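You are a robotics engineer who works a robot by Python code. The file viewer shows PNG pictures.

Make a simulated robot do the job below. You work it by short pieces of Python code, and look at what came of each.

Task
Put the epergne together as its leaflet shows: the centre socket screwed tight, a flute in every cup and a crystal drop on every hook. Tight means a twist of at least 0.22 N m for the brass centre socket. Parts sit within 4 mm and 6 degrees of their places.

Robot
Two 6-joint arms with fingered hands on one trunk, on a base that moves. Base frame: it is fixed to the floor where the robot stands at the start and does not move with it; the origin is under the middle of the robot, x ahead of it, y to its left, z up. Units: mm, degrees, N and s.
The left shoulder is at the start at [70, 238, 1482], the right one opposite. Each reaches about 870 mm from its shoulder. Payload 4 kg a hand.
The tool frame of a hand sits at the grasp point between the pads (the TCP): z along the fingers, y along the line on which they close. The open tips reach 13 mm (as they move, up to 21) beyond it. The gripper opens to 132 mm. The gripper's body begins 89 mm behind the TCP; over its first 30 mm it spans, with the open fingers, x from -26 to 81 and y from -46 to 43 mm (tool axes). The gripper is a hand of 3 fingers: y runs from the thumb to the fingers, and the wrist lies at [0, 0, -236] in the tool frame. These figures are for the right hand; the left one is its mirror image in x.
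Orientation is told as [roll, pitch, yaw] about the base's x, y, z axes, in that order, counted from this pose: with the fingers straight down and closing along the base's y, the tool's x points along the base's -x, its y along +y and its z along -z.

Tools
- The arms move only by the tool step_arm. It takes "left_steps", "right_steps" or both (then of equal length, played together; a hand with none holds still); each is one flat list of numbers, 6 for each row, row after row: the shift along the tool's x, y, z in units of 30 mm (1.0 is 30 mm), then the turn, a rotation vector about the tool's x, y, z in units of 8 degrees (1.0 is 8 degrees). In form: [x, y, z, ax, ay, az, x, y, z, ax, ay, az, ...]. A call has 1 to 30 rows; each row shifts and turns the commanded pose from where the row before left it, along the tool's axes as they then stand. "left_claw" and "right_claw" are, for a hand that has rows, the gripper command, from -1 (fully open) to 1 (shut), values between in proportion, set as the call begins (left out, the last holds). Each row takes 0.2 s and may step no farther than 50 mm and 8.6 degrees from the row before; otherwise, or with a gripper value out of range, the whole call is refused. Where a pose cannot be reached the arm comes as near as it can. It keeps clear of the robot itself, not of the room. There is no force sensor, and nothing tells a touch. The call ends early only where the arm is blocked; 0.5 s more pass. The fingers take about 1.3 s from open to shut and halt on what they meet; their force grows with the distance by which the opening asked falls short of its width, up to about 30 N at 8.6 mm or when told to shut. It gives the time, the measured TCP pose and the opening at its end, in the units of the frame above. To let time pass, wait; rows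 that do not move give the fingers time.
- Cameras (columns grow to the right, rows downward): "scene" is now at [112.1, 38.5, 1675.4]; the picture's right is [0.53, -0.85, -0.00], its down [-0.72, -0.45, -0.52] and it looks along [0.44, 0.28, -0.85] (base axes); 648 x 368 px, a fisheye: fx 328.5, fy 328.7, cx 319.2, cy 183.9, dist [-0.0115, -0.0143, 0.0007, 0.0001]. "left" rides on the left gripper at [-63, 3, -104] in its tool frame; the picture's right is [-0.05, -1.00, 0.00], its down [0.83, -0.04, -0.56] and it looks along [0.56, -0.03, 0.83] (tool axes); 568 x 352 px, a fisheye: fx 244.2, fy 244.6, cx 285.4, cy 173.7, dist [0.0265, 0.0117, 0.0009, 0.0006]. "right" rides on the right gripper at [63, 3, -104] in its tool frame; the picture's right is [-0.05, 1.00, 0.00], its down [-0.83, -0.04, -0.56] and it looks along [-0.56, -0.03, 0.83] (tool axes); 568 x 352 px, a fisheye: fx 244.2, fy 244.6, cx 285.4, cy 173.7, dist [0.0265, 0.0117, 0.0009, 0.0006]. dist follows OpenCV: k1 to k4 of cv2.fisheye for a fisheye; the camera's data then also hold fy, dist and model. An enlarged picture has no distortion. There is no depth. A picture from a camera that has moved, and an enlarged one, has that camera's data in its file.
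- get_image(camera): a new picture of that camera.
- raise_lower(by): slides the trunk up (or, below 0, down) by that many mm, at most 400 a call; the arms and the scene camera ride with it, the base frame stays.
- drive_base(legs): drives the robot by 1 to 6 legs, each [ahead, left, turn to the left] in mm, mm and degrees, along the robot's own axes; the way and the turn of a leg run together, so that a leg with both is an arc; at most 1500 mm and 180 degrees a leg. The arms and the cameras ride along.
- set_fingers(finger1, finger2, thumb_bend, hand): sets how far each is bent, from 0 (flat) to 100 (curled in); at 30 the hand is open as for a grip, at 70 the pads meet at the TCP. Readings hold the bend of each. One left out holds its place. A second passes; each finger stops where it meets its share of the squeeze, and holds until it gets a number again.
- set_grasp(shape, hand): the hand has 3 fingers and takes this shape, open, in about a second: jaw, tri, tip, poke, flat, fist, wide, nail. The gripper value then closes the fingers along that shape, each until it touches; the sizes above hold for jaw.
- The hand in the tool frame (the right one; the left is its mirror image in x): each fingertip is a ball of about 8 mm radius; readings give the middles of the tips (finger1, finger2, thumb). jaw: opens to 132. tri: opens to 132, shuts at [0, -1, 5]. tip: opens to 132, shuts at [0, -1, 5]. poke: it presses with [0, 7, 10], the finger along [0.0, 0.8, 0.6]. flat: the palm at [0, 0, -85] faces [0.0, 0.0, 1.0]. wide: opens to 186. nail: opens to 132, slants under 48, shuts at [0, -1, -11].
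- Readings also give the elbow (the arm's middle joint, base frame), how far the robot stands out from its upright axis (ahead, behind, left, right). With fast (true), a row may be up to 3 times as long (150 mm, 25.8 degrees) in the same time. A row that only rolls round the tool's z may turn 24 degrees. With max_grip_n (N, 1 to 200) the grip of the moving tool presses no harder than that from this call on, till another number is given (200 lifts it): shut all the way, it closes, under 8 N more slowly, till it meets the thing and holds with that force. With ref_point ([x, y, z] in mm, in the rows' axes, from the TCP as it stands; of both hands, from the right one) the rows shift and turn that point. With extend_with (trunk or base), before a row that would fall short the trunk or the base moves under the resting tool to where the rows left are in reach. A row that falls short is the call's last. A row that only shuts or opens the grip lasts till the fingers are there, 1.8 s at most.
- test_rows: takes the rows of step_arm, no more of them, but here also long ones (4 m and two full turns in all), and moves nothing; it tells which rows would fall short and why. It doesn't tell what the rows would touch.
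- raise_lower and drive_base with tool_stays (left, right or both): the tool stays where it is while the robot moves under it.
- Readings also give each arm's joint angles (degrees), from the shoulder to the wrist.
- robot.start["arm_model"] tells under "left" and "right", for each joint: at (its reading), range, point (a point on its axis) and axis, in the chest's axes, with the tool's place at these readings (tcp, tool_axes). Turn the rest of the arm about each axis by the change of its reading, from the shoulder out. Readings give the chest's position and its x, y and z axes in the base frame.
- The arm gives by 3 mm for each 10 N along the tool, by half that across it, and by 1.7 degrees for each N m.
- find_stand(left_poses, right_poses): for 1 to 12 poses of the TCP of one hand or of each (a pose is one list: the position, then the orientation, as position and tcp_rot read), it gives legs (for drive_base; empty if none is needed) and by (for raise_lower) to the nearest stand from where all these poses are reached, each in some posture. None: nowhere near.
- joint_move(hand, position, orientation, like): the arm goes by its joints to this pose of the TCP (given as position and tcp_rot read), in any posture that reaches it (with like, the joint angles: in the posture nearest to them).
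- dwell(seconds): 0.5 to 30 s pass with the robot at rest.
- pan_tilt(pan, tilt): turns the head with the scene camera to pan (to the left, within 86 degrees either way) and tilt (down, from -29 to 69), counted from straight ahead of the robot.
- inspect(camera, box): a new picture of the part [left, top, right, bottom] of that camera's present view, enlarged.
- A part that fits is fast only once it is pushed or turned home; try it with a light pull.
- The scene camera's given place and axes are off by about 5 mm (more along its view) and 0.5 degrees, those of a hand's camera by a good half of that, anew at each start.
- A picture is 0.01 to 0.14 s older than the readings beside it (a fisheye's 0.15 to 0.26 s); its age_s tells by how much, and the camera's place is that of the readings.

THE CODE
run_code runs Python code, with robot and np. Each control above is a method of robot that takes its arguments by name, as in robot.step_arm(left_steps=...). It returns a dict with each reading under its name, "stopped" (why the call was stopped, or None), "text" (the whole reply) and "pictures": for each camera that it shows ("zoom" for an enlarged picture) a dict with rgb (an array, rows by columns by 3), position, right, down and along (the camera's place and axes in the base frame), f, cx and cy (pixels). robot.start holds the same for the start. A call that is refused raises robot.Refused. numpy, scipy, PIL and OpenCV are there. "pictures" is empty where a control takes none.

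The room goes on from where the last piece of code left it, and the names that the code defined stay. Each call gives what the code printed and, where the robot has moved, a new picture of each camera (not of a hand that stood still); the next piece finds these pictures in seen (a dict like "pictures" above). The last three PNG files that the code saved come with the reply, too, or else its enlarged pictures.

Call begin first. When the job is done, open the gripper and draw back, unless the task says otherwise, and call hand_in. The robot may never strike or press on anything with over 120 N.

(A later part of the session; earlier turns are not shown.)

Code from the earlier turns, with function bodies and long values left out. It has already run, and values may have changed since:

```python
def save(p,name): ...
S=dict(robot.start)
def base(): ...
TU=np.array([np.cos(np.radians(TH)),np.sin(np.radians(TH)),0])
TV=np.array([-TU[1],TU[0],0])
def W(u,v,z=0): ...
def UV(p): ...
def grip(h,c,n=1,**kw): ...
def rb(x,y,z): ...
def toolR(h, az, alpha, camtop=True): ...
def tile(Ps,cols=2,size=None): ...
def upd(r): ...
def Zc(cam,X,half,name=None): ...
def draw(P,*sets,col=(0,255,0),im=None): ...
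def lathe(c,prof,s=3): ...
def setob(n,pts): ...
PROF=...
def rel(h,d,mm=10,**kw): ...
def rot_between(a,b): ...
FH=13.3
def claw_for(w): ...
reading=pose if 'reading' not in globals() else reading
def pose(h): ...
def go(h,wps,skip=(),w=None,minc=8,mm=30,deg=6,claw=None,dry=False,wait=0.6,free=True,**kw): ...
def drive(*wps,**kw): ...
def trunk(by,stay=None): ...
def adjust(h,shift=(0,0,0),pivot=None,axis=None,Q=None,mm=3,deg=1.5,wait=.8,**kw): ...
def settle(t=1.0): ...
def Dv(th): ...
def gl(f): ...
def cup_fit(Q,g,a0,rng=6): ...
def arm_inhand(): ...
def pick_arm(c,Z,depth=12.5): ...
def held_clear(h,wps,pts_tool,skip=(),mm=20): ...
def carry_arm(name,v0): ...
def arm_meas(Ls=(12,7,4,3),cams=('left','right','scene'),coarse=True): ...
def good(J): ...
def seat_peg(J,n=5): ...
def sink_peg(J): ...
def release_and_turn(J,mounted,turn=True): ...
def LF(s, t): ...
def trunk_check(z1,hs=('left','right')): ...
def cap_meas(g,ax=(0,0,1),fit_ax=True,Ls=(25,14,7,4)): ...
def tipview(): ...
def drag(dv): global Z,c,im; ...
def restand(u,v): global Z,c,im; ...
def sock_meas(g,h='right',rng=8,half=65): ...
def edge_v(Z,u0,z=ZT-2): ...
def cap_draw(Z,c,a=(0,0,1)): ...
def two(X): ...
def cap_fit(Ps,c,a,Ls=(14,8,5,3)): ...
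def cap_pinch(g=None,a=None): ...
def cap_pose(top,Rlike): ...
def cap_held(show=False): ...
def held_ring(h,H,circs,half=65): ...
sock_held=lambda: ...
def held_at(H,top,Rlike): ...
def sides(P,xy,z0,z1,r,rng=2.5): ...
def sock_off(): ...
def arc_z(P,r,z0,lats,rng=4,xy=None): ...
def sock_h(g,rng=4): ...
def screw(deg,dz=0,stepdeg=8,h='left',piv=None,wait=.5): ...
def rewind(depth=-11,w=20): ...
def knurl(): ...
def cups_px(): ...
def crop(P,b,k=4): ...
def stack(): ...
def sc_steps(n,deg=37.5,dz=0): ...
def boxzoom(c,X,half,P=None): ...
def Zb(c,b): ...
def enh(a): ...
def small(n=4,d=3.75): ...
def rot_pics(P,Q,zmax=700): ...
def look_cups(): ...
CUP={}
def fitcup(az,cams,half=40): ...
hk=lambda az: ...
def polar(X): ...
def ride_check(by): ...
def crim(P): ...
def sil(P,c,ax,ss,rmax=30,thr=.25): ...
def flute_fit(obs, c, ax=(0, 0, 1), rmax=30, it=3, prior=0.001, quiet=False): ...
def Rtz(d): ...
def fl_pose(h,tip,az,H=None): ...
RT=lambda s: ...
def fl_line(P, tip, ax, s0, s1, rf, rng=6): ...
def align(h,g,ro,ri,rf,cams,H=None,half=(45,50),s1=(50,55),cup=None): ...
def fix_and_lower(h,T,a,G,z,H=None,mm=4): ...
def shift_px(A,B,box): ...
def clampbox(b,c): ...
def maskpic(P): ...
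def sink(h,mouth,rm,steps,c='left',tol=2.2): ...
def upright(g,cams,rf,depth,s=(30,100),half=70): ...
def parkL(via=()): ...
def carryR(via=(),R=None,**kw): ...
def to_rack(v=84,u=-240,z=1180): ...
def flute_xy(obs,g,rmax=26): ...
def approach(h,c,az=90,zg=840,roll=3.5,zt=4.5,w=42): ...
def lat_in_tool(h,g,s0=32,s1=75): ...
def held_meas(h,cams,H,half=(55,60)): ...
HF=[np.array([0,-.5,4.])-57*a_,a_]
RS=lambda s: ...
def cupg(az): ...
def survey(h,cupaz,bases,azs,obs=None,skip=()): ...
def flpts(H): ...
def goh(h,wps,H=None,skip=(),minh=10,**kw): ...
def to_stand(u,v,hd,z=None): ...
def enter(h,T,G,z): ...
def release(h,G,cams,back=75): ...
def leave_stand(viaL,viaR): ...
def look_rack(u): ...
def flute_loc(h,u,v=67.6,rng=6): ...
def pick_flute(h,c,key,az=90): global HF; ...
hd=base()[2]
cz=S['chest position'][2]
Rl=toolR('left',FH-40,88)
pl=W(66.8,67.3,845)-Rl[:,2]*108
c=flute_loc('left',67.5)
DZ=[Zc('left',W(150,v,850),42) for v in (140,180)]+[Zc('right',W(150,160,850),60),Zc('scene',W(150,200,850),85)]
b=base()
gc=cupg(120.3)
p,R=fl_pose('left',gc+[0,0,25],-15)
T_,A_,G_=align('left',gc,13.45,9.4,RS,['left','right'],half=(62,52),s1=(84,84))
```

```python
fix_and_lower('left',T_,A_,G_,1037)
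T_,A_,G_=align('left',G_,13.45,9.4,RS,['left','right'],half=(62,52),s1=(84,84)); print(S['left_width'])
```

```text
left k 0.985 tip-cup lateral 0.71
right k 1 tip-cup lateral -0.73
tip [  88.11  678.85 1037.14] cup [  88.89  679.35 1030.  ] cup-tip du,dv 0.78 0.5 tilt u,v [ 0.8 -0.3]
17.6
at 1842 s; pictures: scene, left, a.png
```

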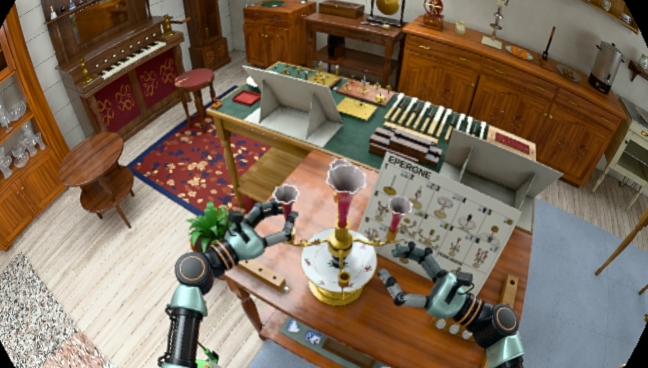

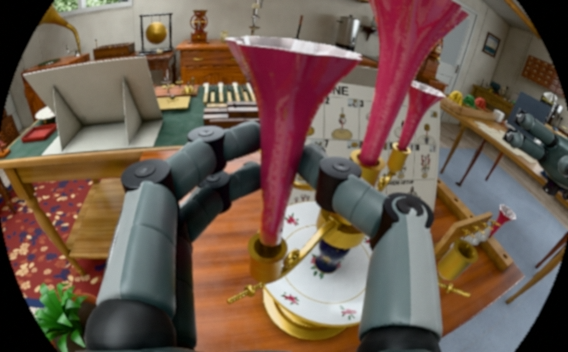

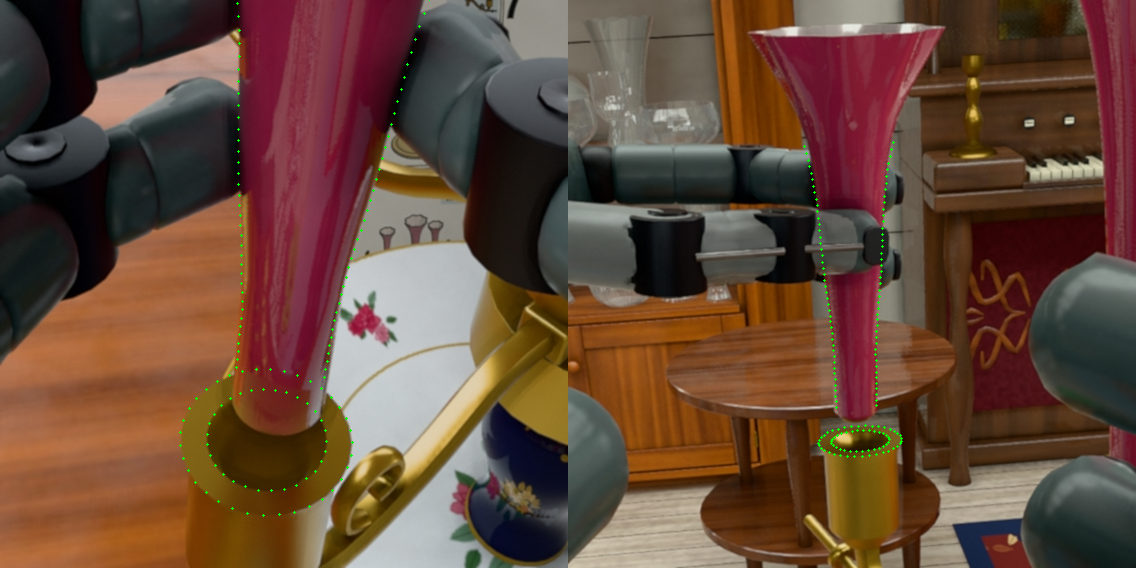

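```python
enter('left',T_,G_,1018); ia=[Zc('left',G_+[0,0,5],35),Zc('right',G_+[0,0,15],45)]
p,R=reading('left'); Z0,Z=sink('left',p+R@(HF[0]+112*HF[1]),27,[5,4,2,2,2,2],c='right',tol=1.3); print('tip z',(reading('left')[0]+reading('left')[1]@HF[0])[2])
save(tile(ia+[Zc('left',G_+[0,0,5],35),Zc('right',G_+[0,0,15],45)],2),'b.png')
```

```text
hand 5 flute 9.2 side -7.1 0.89 w 13.9 dz 1.0
hand 9 flute 14.0 side -3.8 0.93 w 14.2 dz 0.3
hand 11 flute 15.3 side -3.4 0.93 w 14.0 dz 0.4
hand 13 flute 17.1 side -3.4 0.93 w 14.0 dz 0.1
hand 15 flute 18.4 side -2.8 0.93 w 14.1 dz 0.2
hand 17 flute 18.4 side -2.7 0.94 w 14.1 dz -0.2
tip z 1000.7438762396789
at 1856 s; pictures: scene, left, b.png
```

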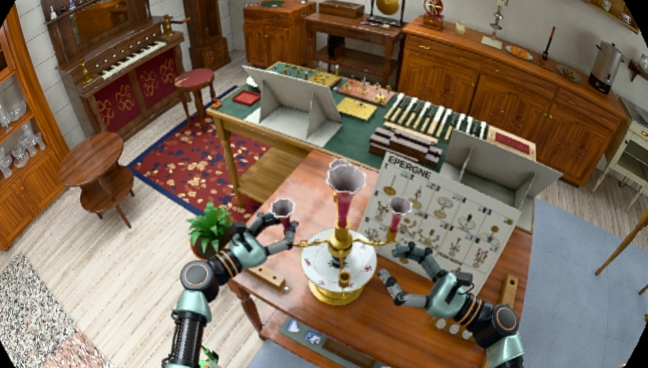

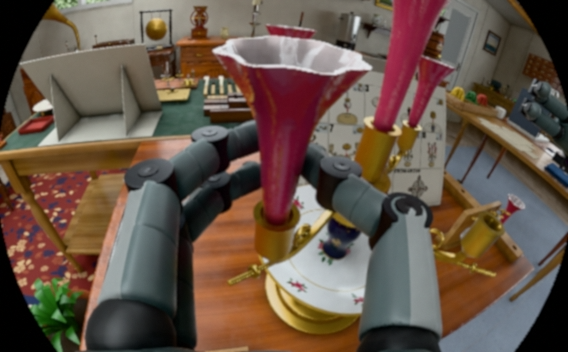

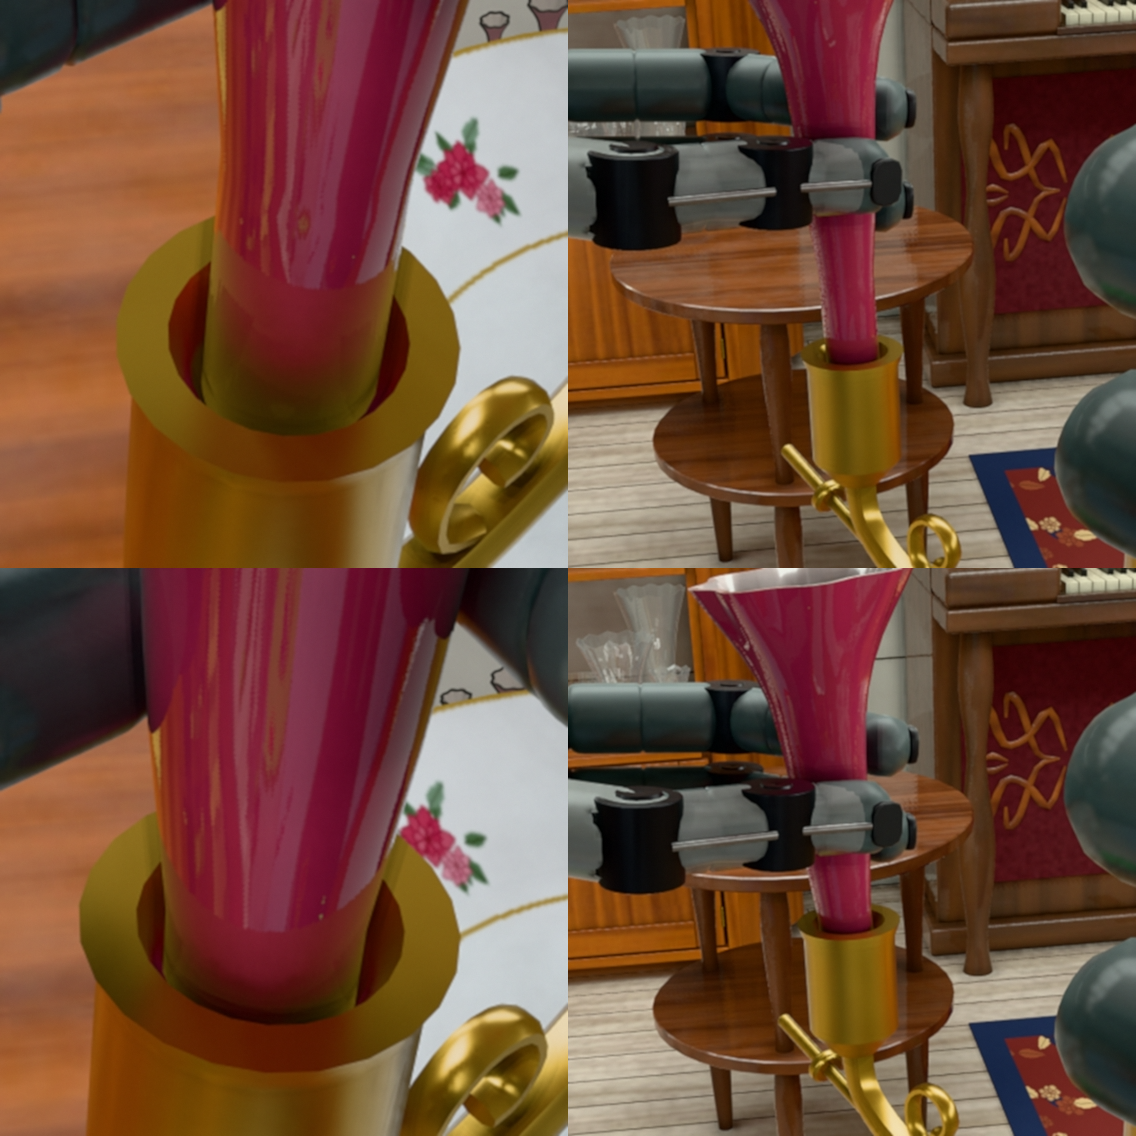

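```python
release('left',G_,['left','right']); setob('fl120',lathe([*G_[:2],1004],PROF['flute'])); CUP[120]=G_.copy()
```

```text
left width 27.3 bend [62.0, 62.0, 62.0] tips [[-11.6, 21.0, 5.3], [11.7, 19.8, 4.8], [-0.9, -23.0, 4.8]]
left width 42.7 bend [57.0, 58.0, 57.0] tips [[-12.0, 29.0, 5.7], [11.5, 29.2, 5.1], [0.0, -29.7, 4.1]]
sim left: n=8 ikerr 0.0 dq 2 qend [-10.  12. 103.  94. -42.  11.] j1min 0.0 [(20.1, 'mnt1', 'ftip'), (81.6, 'socket', 'ttip'), (88.4, 'tall', 'ttip')]
left at [  17.06  699.85 1081.3 ] err [-1.2  0.3  0.3] 0.3 w 42.7
left offset 1.5 slope -1.9 1.03
right offset -0.1 slope -3.9 0.985
tilt u,v [-3.8  3. ]
at 1862 s; pictures: scene, left, a.png
```

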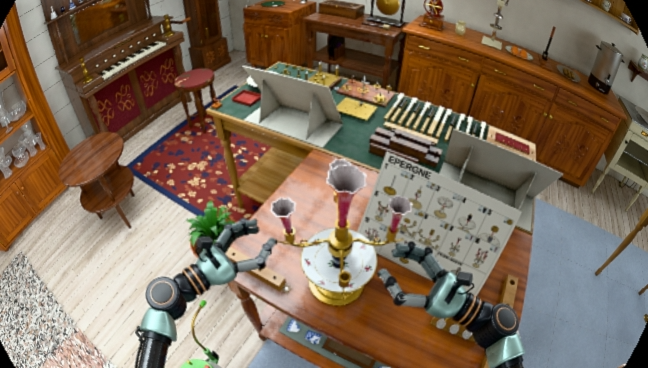

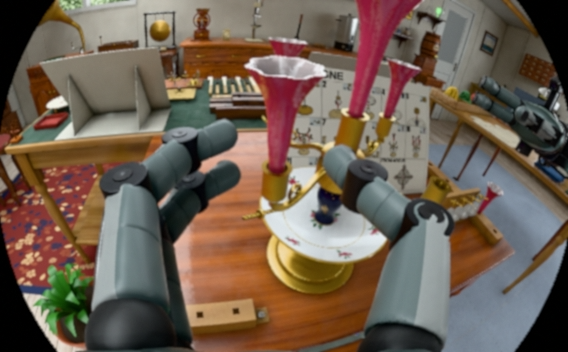

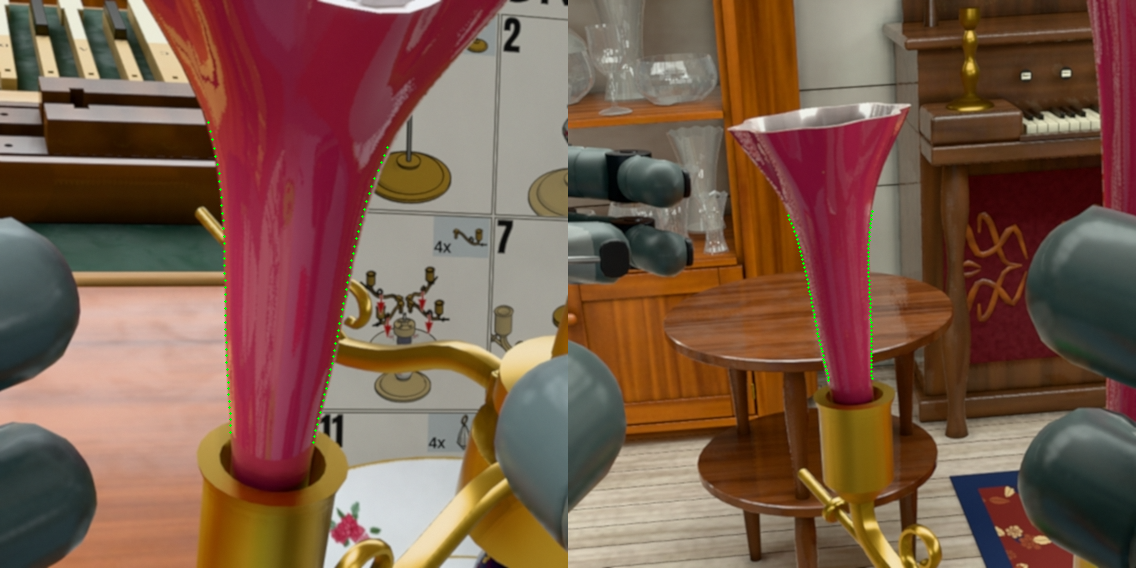

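```python
def axis_meas(G,cams,a0=(0,0,1.),half=55):
    tip=np.array(G)-[0,0,27]; ax=np.array(a0,float); mt=[];ma=[];ims=[]
    for cn in cams:
        Z=Zc(cn,tip+[0,0,57],half); n,o,sl,k,pts=fl_line(Z,tip,ax,30,84,RS,rng=5); N=np.cross(tip+o*n-Z['position'],ax+sl*n); N/=np.linalg.norm(N); mt.append((N,N@n*o)); ma.append((N,-N[2])); ims.append(draw(Z,pts))
    A=np.array([N[:2] for N,_ in mt]); T=tip+np.r_[np.linalg.lstsq(A,[b for _,b in mt],rcond=None)[0],0]; a=np.r_[np.linalg.lstsq(A,[b for _,b in ma],rcond=None)[0],1]; a/=np.linalg.norm(a)
    print('bottom',UV(T),'tilt u,v',np.degrees([a@TU,a@TV]).round(1)); save(tile(ims,len(ims)),'a.png'); return T,a
a0=np.array([0,0,1.])-.066*TU+.052*TV; Tb,ab=axis_meas(G_,['left','right'],a0)
Hn=[np.array([58.5,3.1,5.5]),Rtz(3.5)@np.array([-1.,0,0])]; print(Hn[1])
R=rot_between([0,0,1.],ab)@toolR('left',FH-15,90)@Rtz(-3.5); p=Tb+ab*58-R@[0,-.5,5.5]
go('left',[(p-R[:,2]*40,R),(p,R)],w=42,mm=8,minc=3,skip=('fl120',)); grip('left',claw_for(30),n=3); settle(.5)
Tb,ab=axis_meas(G_,['left','right'],ab); pr,Rr=reading('left'); print('in tool',Rr.T@(Tb+58*ab-pr))
```

```text
bottom [  88.18  678.05 1003.  ] tilt u,v [-3.2  2.7]
[-1.   -0.06  0.  ]
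sim left: n=10 ikerr 0.0 dq 5 qend [ -1.   2.  86. 102. -46.  -5.] j1min 2.0 [(16.2, 'mnt1', 'ftip'), (82.9, 'socket', 'ttip'), (90.3, 'tall', 'ttip')]
left at [  79.77  681.73 1061.6 ] err [ 0.2 -0.9  1.2] 0.1 w 42.7
left width 28.6 bend [61.0, 61.0, 61.0] tips [[-11.2, 22.7, 5.9], [12.3, 22.5, 6.3], [-0.2, -23.1, 4.2]]
bottom [  88.81  677.61 1003.  ] tilt u,v [-3.6  2.6]
in tool [ 0.09 -0.34  5.83]
at 1867 s; pictures: scene, left, a.png
```

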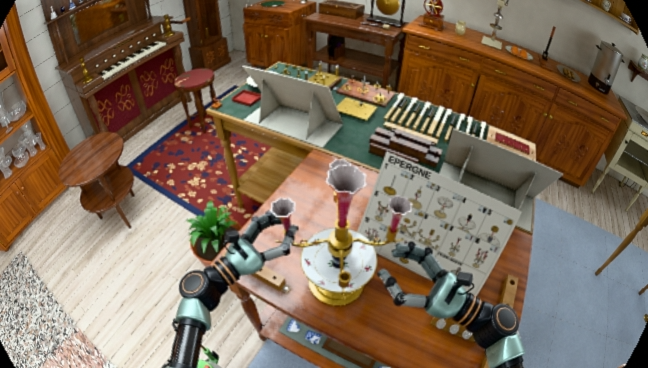

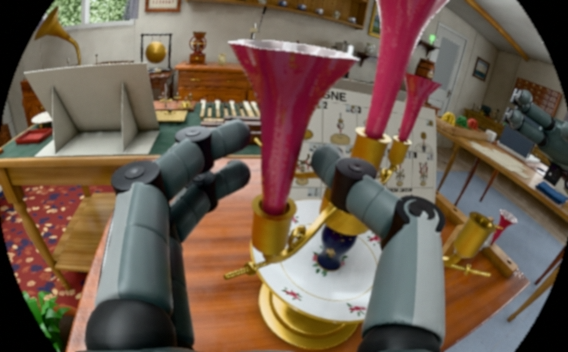

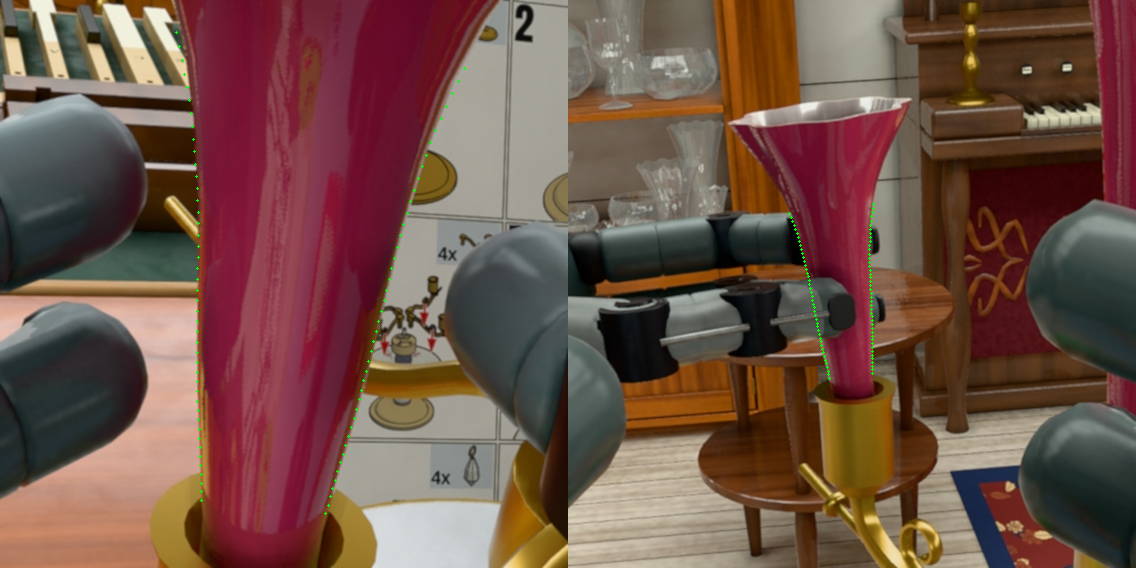

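```python
R=pose('left')[1]; rel('left',R[:,2]*1.0,mm=1); grip('left',claw_for(14),n=6); rel('left',[0,0,2.5],mm=1); settle(.5)
Tb,ab=axis_meas(G_,['left','right'],ab); Tb=Tb+ab*2
pr,Rr=reading('left'); p,R=pose('left'); adjust('left',shift=np.r_[(G_-Tb)[:2]*.7,0],pivot=p+(Tb-pr),Q=rot_between(ab,[0,0,1.]),mm=1.5,deg=1)
Tb,ab=axis_meas(G_,['left','right']); print(UV(G_),S['left_width'])
```

```text
left width 17.9 bend [65.0, 66.0, 65.0] tips [[-11.5, 16.3, 4.6], [11.9, 15.1, 4.1], [-0.1, -15.8, 3.1]]
bottom [  88.34  678.51 1003.  ] tilt u,v [-3.6  2.9]
bottom [  88.73  679.02 1003.  ] tilt u,v [-0.3  0.4]
[  88.89  679.35 1030.  ] 17.9
at 1873 s; pictures: scene, left, a.png
```

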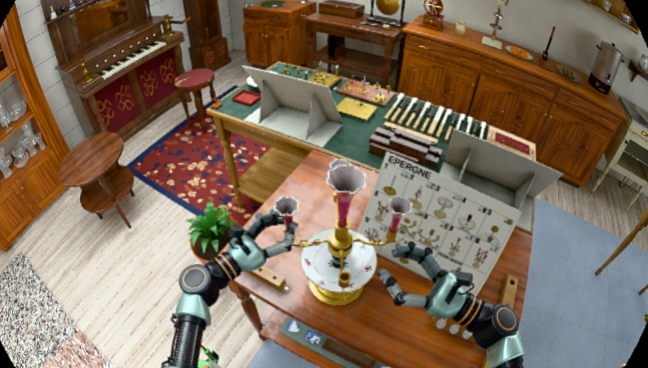

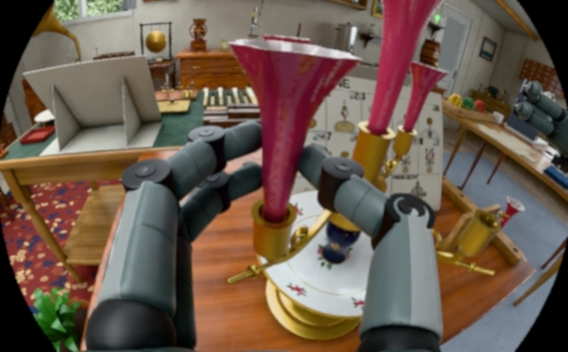

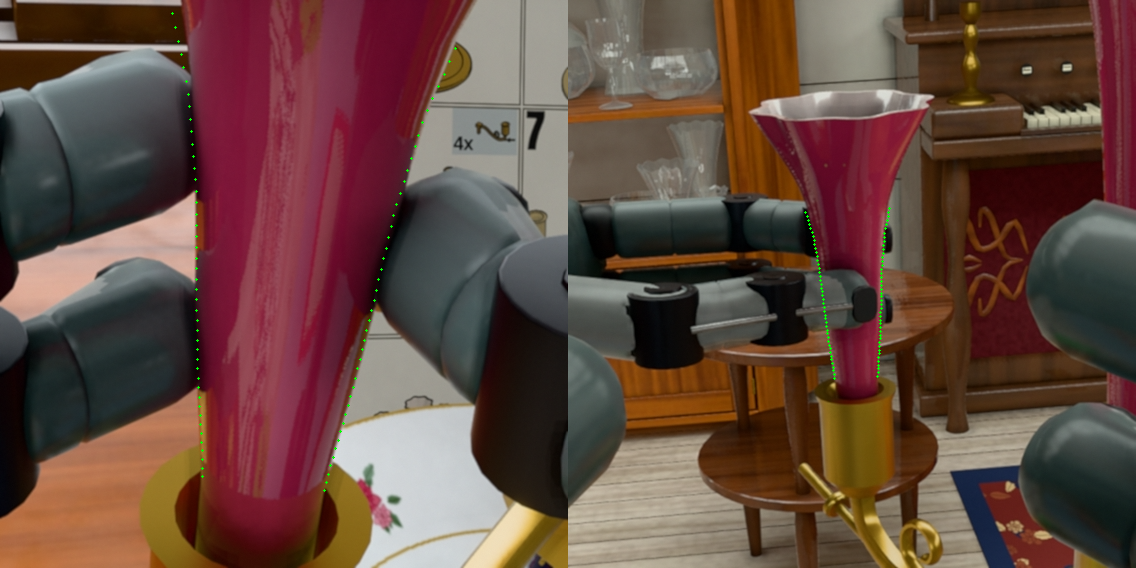

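```python
p,R=reading('left'); Z0,Z=sink('left',np.array([*G_[:2],1117.]),27,[1.5,1.5,1.5,1.5],c='right',tol=1.0)
rel('left',[0,0,-1],mm=1)
release('left',G_,['left','right'])
```

```text
hand 1.5 flute 1.3 side -0.6 1.0 w 17.9 dz 0.1
hand 3.0 flute 2.6 side 0.2 0.99 w 17.9 dz 0.4
hand 4.5 flute 3.0 side 0.5 0.98 w 17.9 dz 1.7
bottomed
left width 25.9 bend [62.0, 62.0, 62.0] tips [[-12.3, 20.9, 5.6], [11.6, 20.9, 5.0], [0.1, -21.4, 4.5]]
left width 41.5 bend [57.0, 57.0, 57.0] tips [[-12.4, 29.4, 6.4], [11.4, 29.6, 5.8], [0.3, -30.2, 3.9]]
sim left: n=8 ikerr 0.0 dq 2 qend [-11.  12. 101. 101. -42.   4.] j1min 1.0 [(11.1, 'fl120', 'ftip'), (17.9, 'mnt1', 'ftip'), (85.1, 'socket', 'ttip')]
left at [  13.47  699.46 1077.2 ] err [0.9 0.6 1.3] 0.4 w 41.5
left offset -0.1 slope -0.2 1.03
right offset -1.6 slope -0.4 1.015
tilt u,v [-0.4  0.3]
at 1884 s; pictures: scene, left, a.png
```

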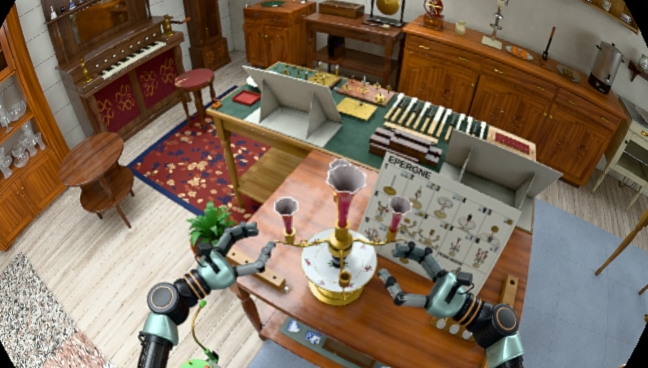

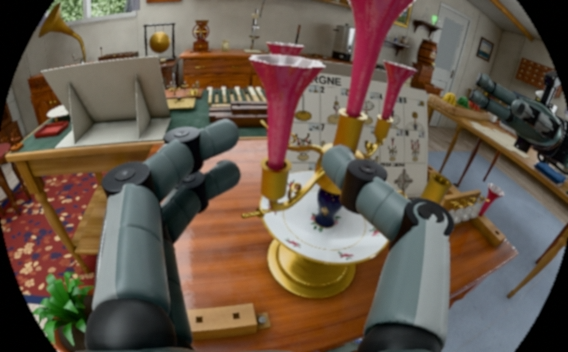

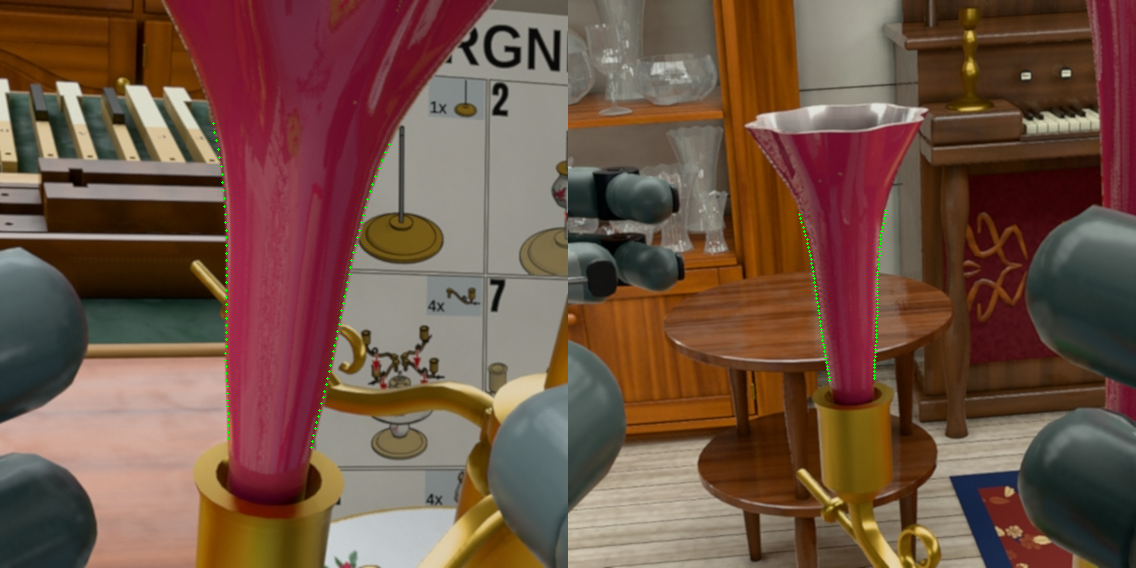

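```python
hd=base()[2]; cz=S['chest position'][2]
p,R=pose('left'); go('left',[(p-R[:,2]*40+[0,0,60],None),(W(0,760,1300),toolR('left',FH-12,92)),(rb(600,260,cz-60),toolR('left',hd,90))])
p,R=pose('right'); go('right',[(W(70,400,1230),toolR('right',FH+90,92)),(rb(520,-140,cz-160),toolR('right',hd+80,90))])
assert ride_check(1478-cz)>20; trunk(1478-cz)
to_rack(v=84,u=-260)
def look_rack(u):
    go('right',[(W(u,-60,1250),toolR('right',FH+90,87))])
    assert ride_check(1180-S['chest position'][2])>25; trunk(1180-S['chest position'][2])
    go('right',[(W(u,-40,845),toolR('right',FH+90,88))],w=54)
    return flute_loc('right',u)
c=look_rack(140.4)
```

```text
sim left: n=16 ikerr 0.0 dq 18 qend [ 11.  12. 135.   3. -56. 100.] j1min 11.0 [(57.2, 'fl120', 'ftip'), (88.5, 'mnt1', 'ftip'), (157.1, 'mnt2', 'tmid')]
left at [   9.74  846.67 1360.8 ] err [ 0.1 -3.   0.4] 0.4 w 41.6
sim right: n=8 ikerr 0.0 dq 17 qend [ 16.  26.  99. 112. -77.  25.] j1min 20.0 [(69.0, 'tall', 'ftip'), (89.8, 'fl300', 'ftip'), (132.4, 'mnt2', 'ftip')]
right at [ 139.82  459.35 1260.4 ] err [ 0.9 -3.3  0. ] 0.3 w 42.5
left (247.8, 'tall', 'tbase')
right (69.9, 'tall', 'ftip')
chest z 1476.6 L [  10.05  846.7  1420.2 ] R [ 139.    459.34 1319.  ]
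base [-257.4    80.88] -0.1 t 1898.3
sim right: n=5 ikerr 0.0 dq 4 qend [ -3.  35. 110. 120. -80.  14.] j1min 28.0 [(346.6, 'flute1', 'ftip'), (360.2, 'leaflet', 'ftip'), (386.5, 'droprack', 'ftip')]
right at [ 139.53  -59.6  1248.  ] err [-0.9  0.2 -2. ] 0.2 w 42.5
left (60.9, 'fl300', 'palm')
right (99.6, 'flute1', 'ftip')
chest z 1181.7 L [ 340.73  340.34 1123.2 ] R [141.19 -59.99 950.3 ]
sim right: n=4 ikerr 0.0 dq 5 qend [ -3.  21.  94. 109. -89.  -0.] j1min 21.0 [(54.7, 'table', 'ftip'), (77.4, 'fluterack', 'ftip'), (78.6, 'flute1', 'ftip')]
right at [140.82 -40.69 845.2 ] err [ 0.6 -0.6  0.2] 0.3 w 42.5
flute [142.27  66.99 783.  ] slope -0.5 k 1 mouth [140.9  67.1 894. ]
at 1909 s; pictures: scene, right, left, a.png
```

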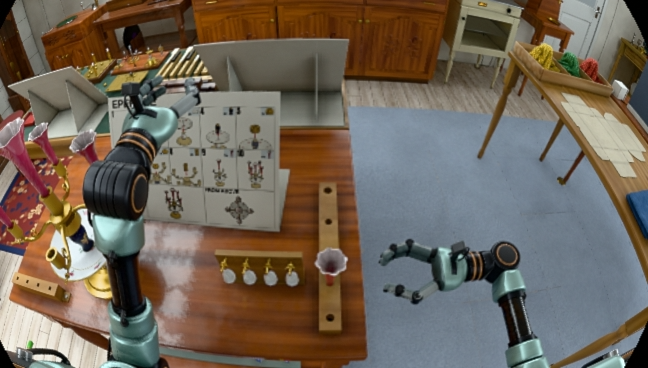

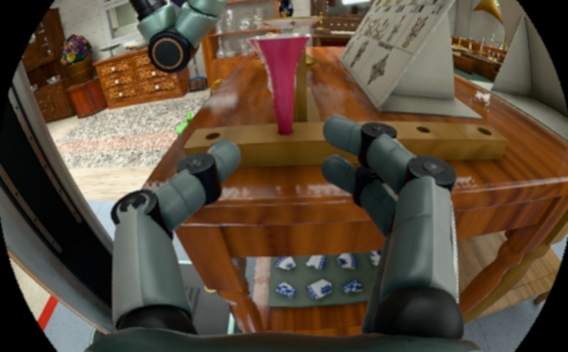

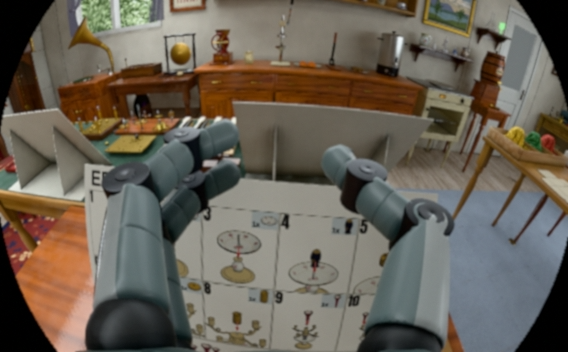

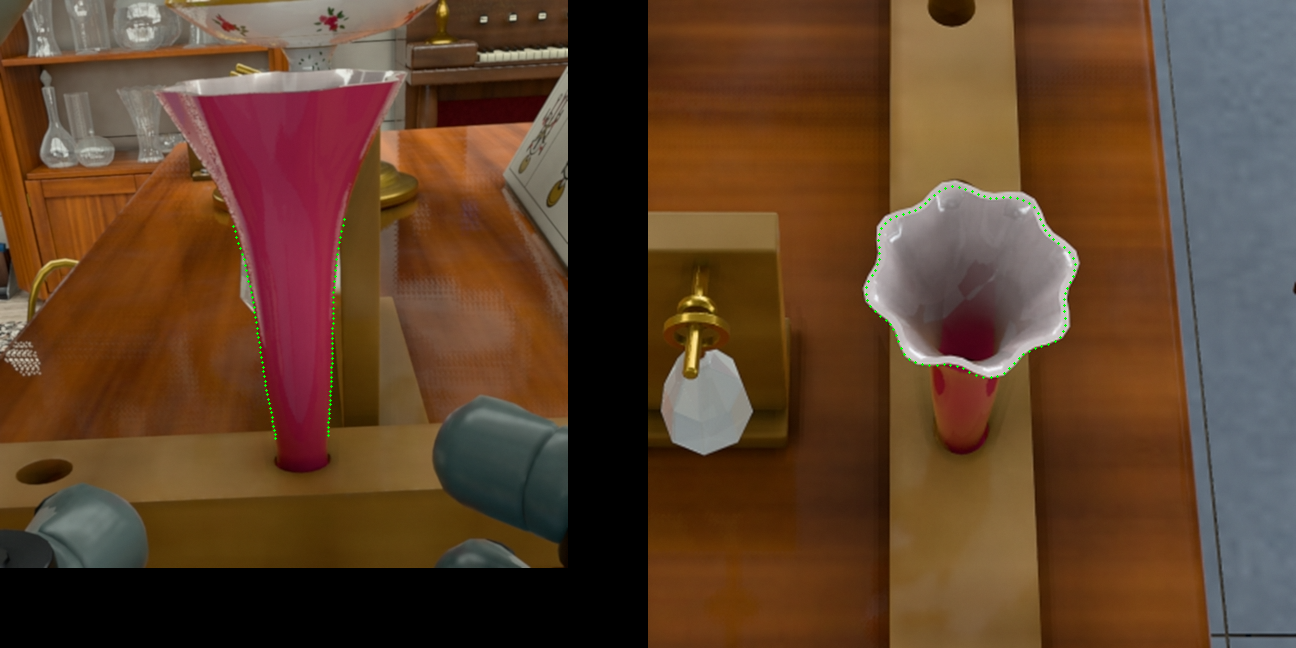

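```python
pick_flute('right',c,'flute1'); held_meas('right',['right','scene'],HF)
```

```text
right width 42.5 bend [57.0, 57.0, 57.0] tips [[12.4, 28.8, 5.3], [-12.2, 29.5, 4.6], [0.5, -29.8, 3.9]]
sim right: n=2 ikerr 0.0 dq 5 qend [ -3.  12.  93. 102. -89.   4.] j1min 12.0 [(26.6, 'fluterack', 'ftip'), (34.4, 'table', 'fmid'), (38.4, 'flute1', 'ftip')]
right at [141.74  13.66 841.2 ] err [-1.2  0.6  1.2] 0.2 w 42.5
sim right: n=7 ikerr 0.0 dq 2 qend [ -3.   3.  95.  93. -90.   5.] j1min 3.0 [(9.2, 'fluterack', 'fmid'), (10.6, 'flute1', 'ttip'), (31.1, 'table', 'fbase')]
right at [141.84  62.75 839.3 ] err [-0.9 -0.3 -0.7] 0.2 w 42.5
in tool [ 1.01 -0.46  3.98] k 1 slope 0.0
right width 27.9 bend [62.0, 62.0, 62.0] tips [[11.7, 21.7, 5.0], [-12.4, 21.2, 5.1], [1.1, -23.6, 3.9]]
right width 18.6 bend [65.0, 67.0, 65.0] tips [[11.8, 16.2, 5.1], [-12.0, 15.1, 4.7], [-0.2, -15.9, 2.9]]
17.1
tip [-58.3   4.4   8.2] axis [ 1.   -0.05 -0.04] at pads [0.  1.7 6.1] w 17.4
at 1925 s; pictures: scene, right, left, b.png, a.png
```

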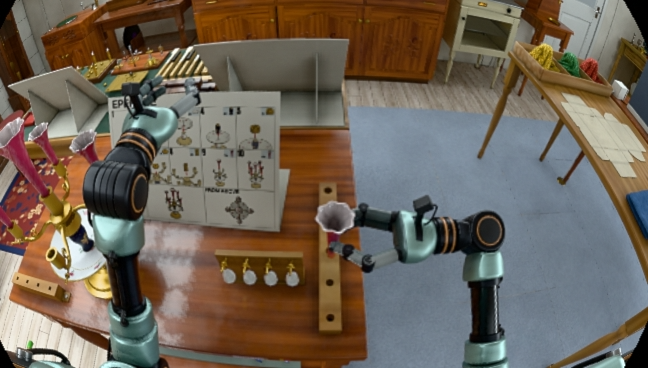

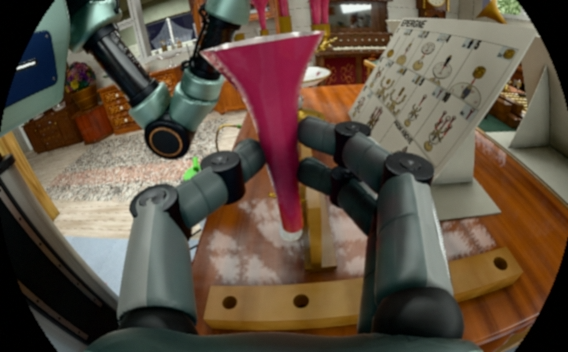

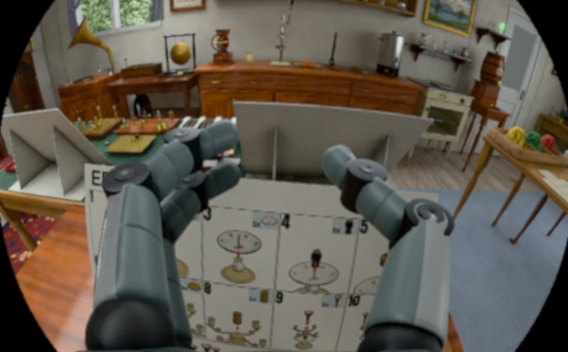

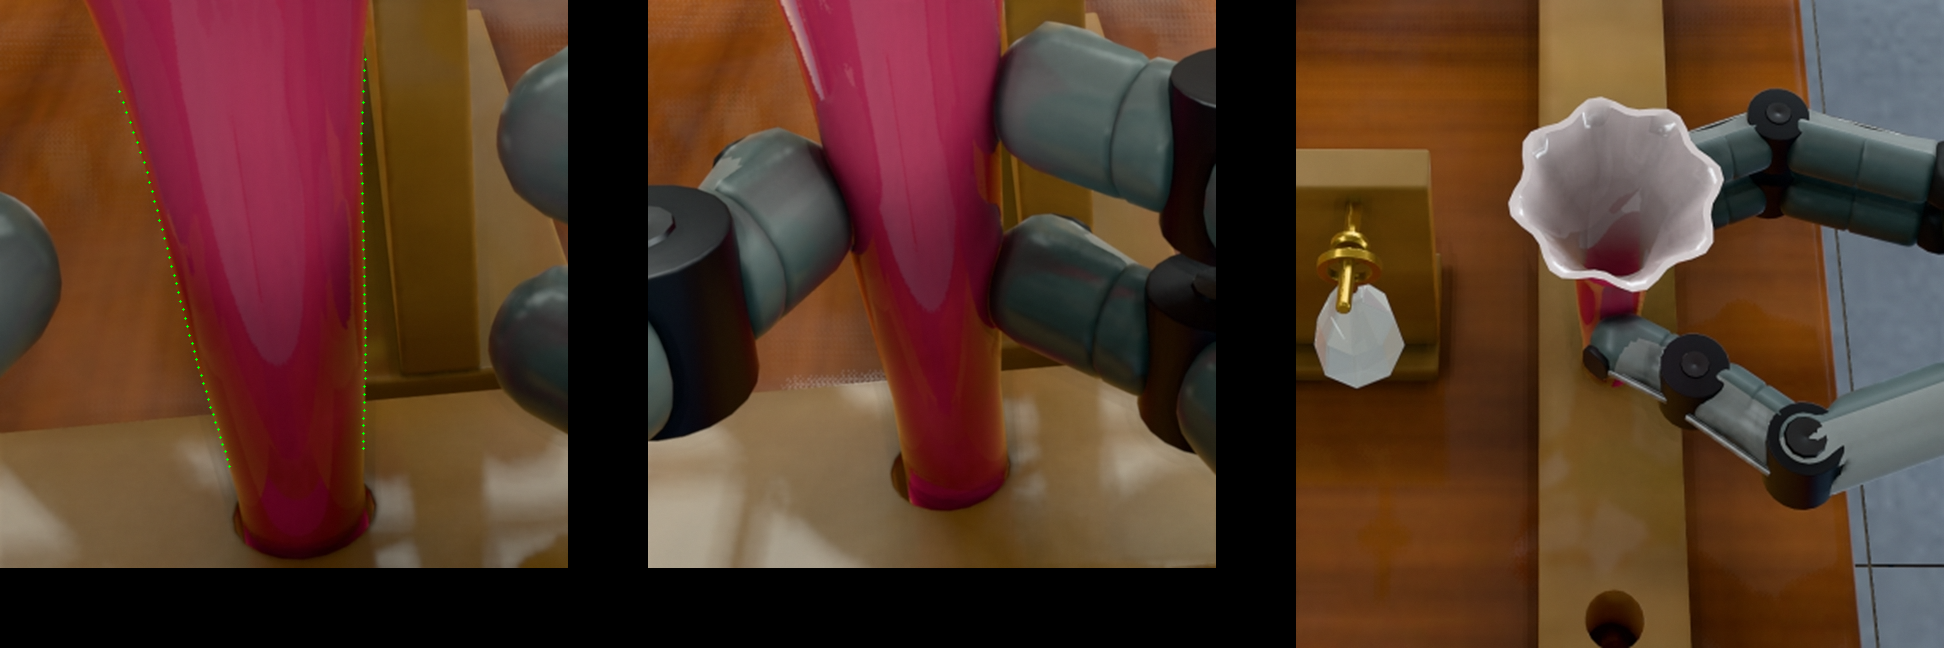

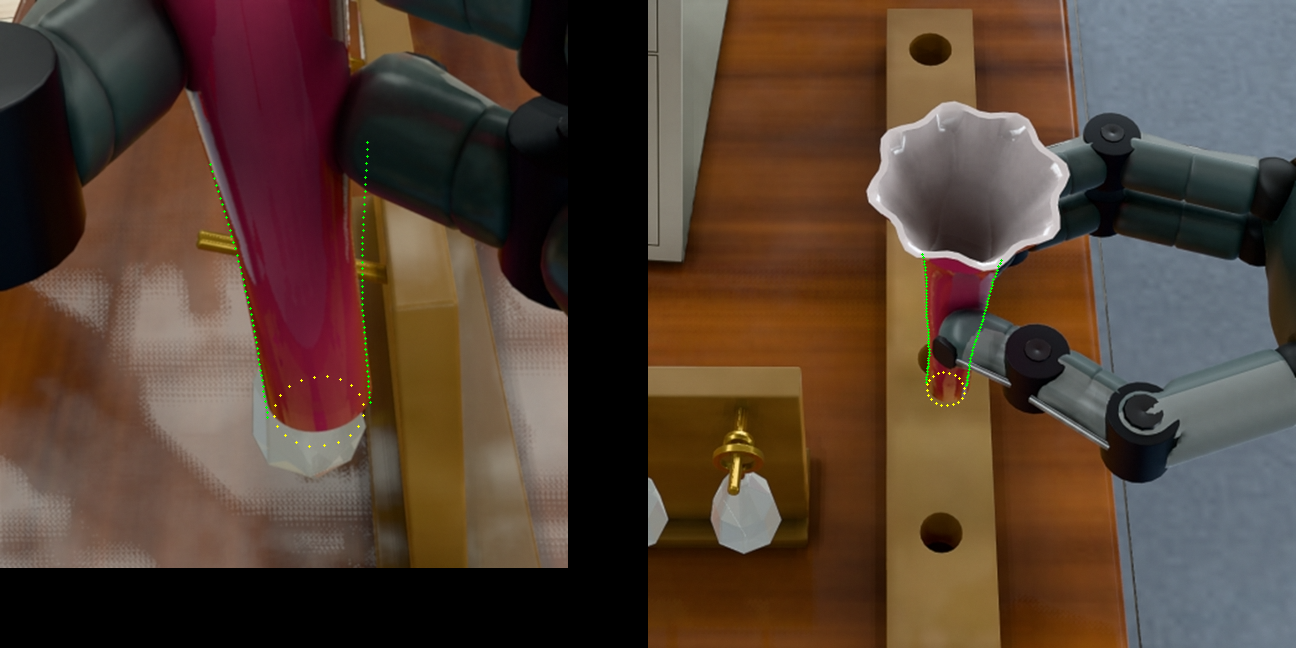

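```python
hole=W(142.3,67.2,805.5)
p,R=fl_pose('right',hole+[0,0,12],90); pc,Rc=pose('right'); bz=[235,130,335,250]; A0=Zb('right',[215,120,355,260])
go('right',[(np.r_[p[:2],pc[2]-40],R),(p,R)],w=18,mm=15,minc=3); A1=Zb('right',[215,120,355,260]); t1=S['clock']; w1=S['right_width']
settle(8); A2=Zb('right',[215,120,355,260]); print(w1,S['right_width'])
save(tile([A0,A1,A2],3),'a.png'); save(tile([Zc('scene',hole+[0,0,50],55)],1),'b.png')
```

```text
sim right: n=7 ikerr 0.0 dq 2 qend [ -3.   4. 103.  92. -90.  13.] j1min 4.0 [(45.1, 'droprack', 'ftip'), (46.9, 'fluterack', 'fmid'), (70.0, 'table', 'fbase')]
right at [138.55  60.55 875.  ] err [-1.9 -1.  -1.2] 0.3 w 17.4
17.4 17.2
at 1935 s; pictures: scene, right, left, a.png, b.png
```

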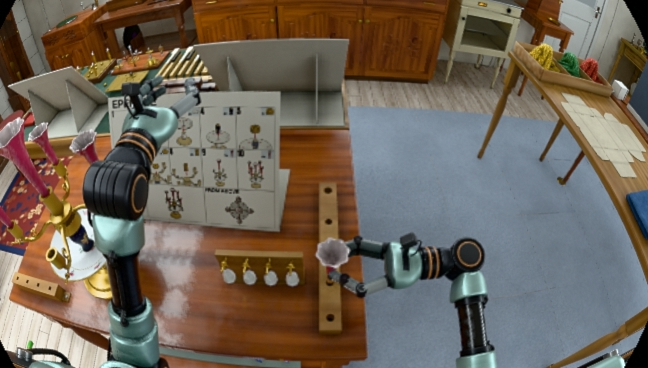

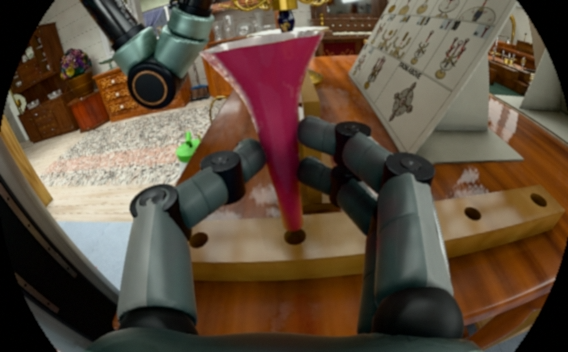

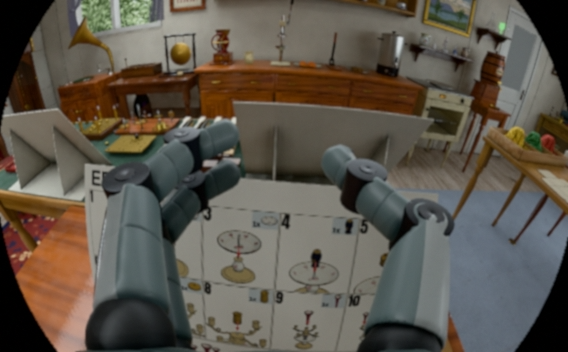

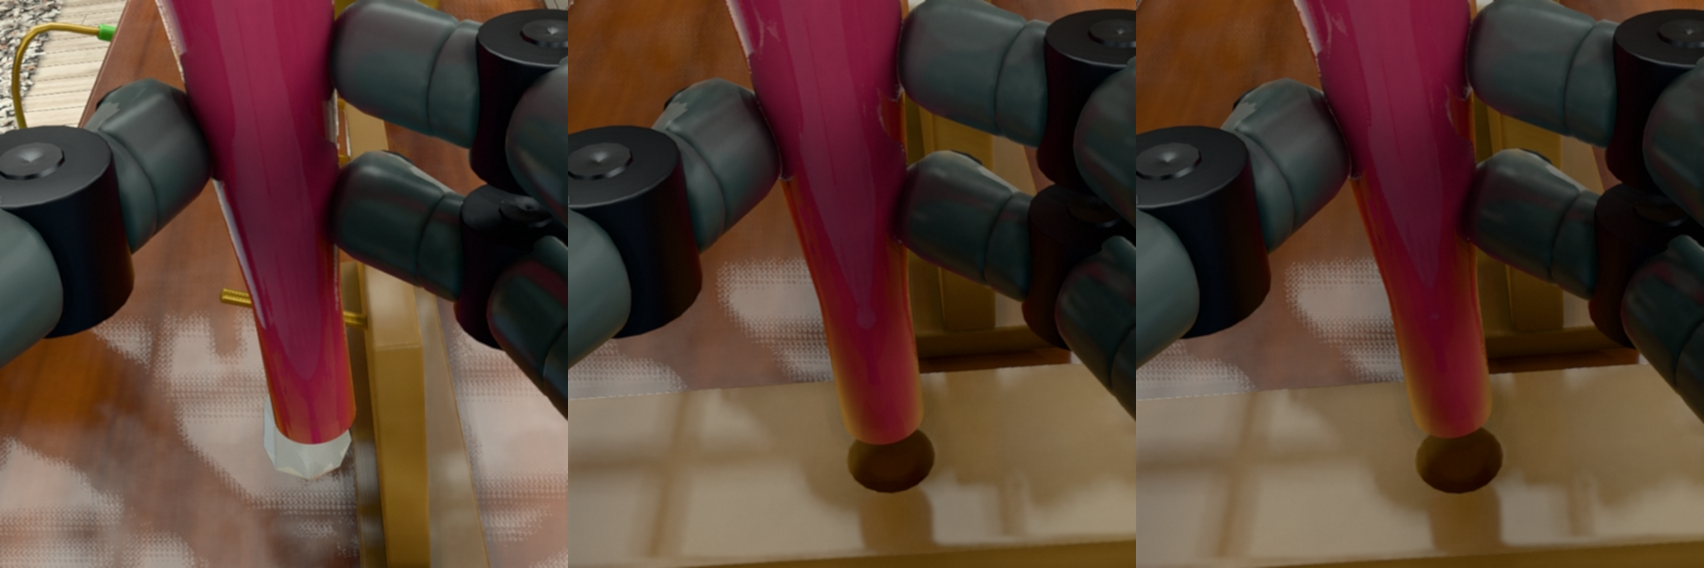

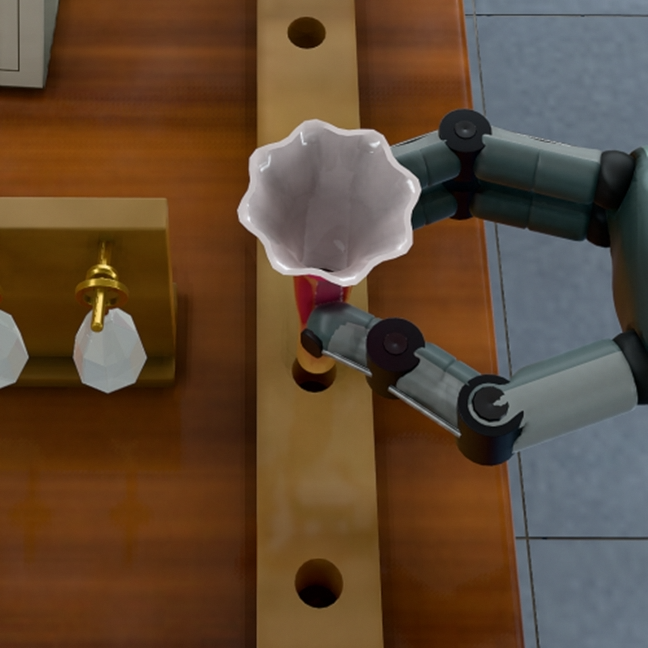

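```python
rel('right',TV*.6+TU*.3+[0,0,-6],mm=3); rel('right',[0,0,-11],mm=2.5); settle(.5)
A3=Zb('right',[215,120,355,260]); print(S['right_width'],UV(reading('right')[0])); save(tile([A3,Zc('scene',hole+[0,0,50],55)],2),'a.png')
```

```text
17.2 [139.37  62.72 857.  ]
at 1938 s; pictures: scene, right, a.png
```

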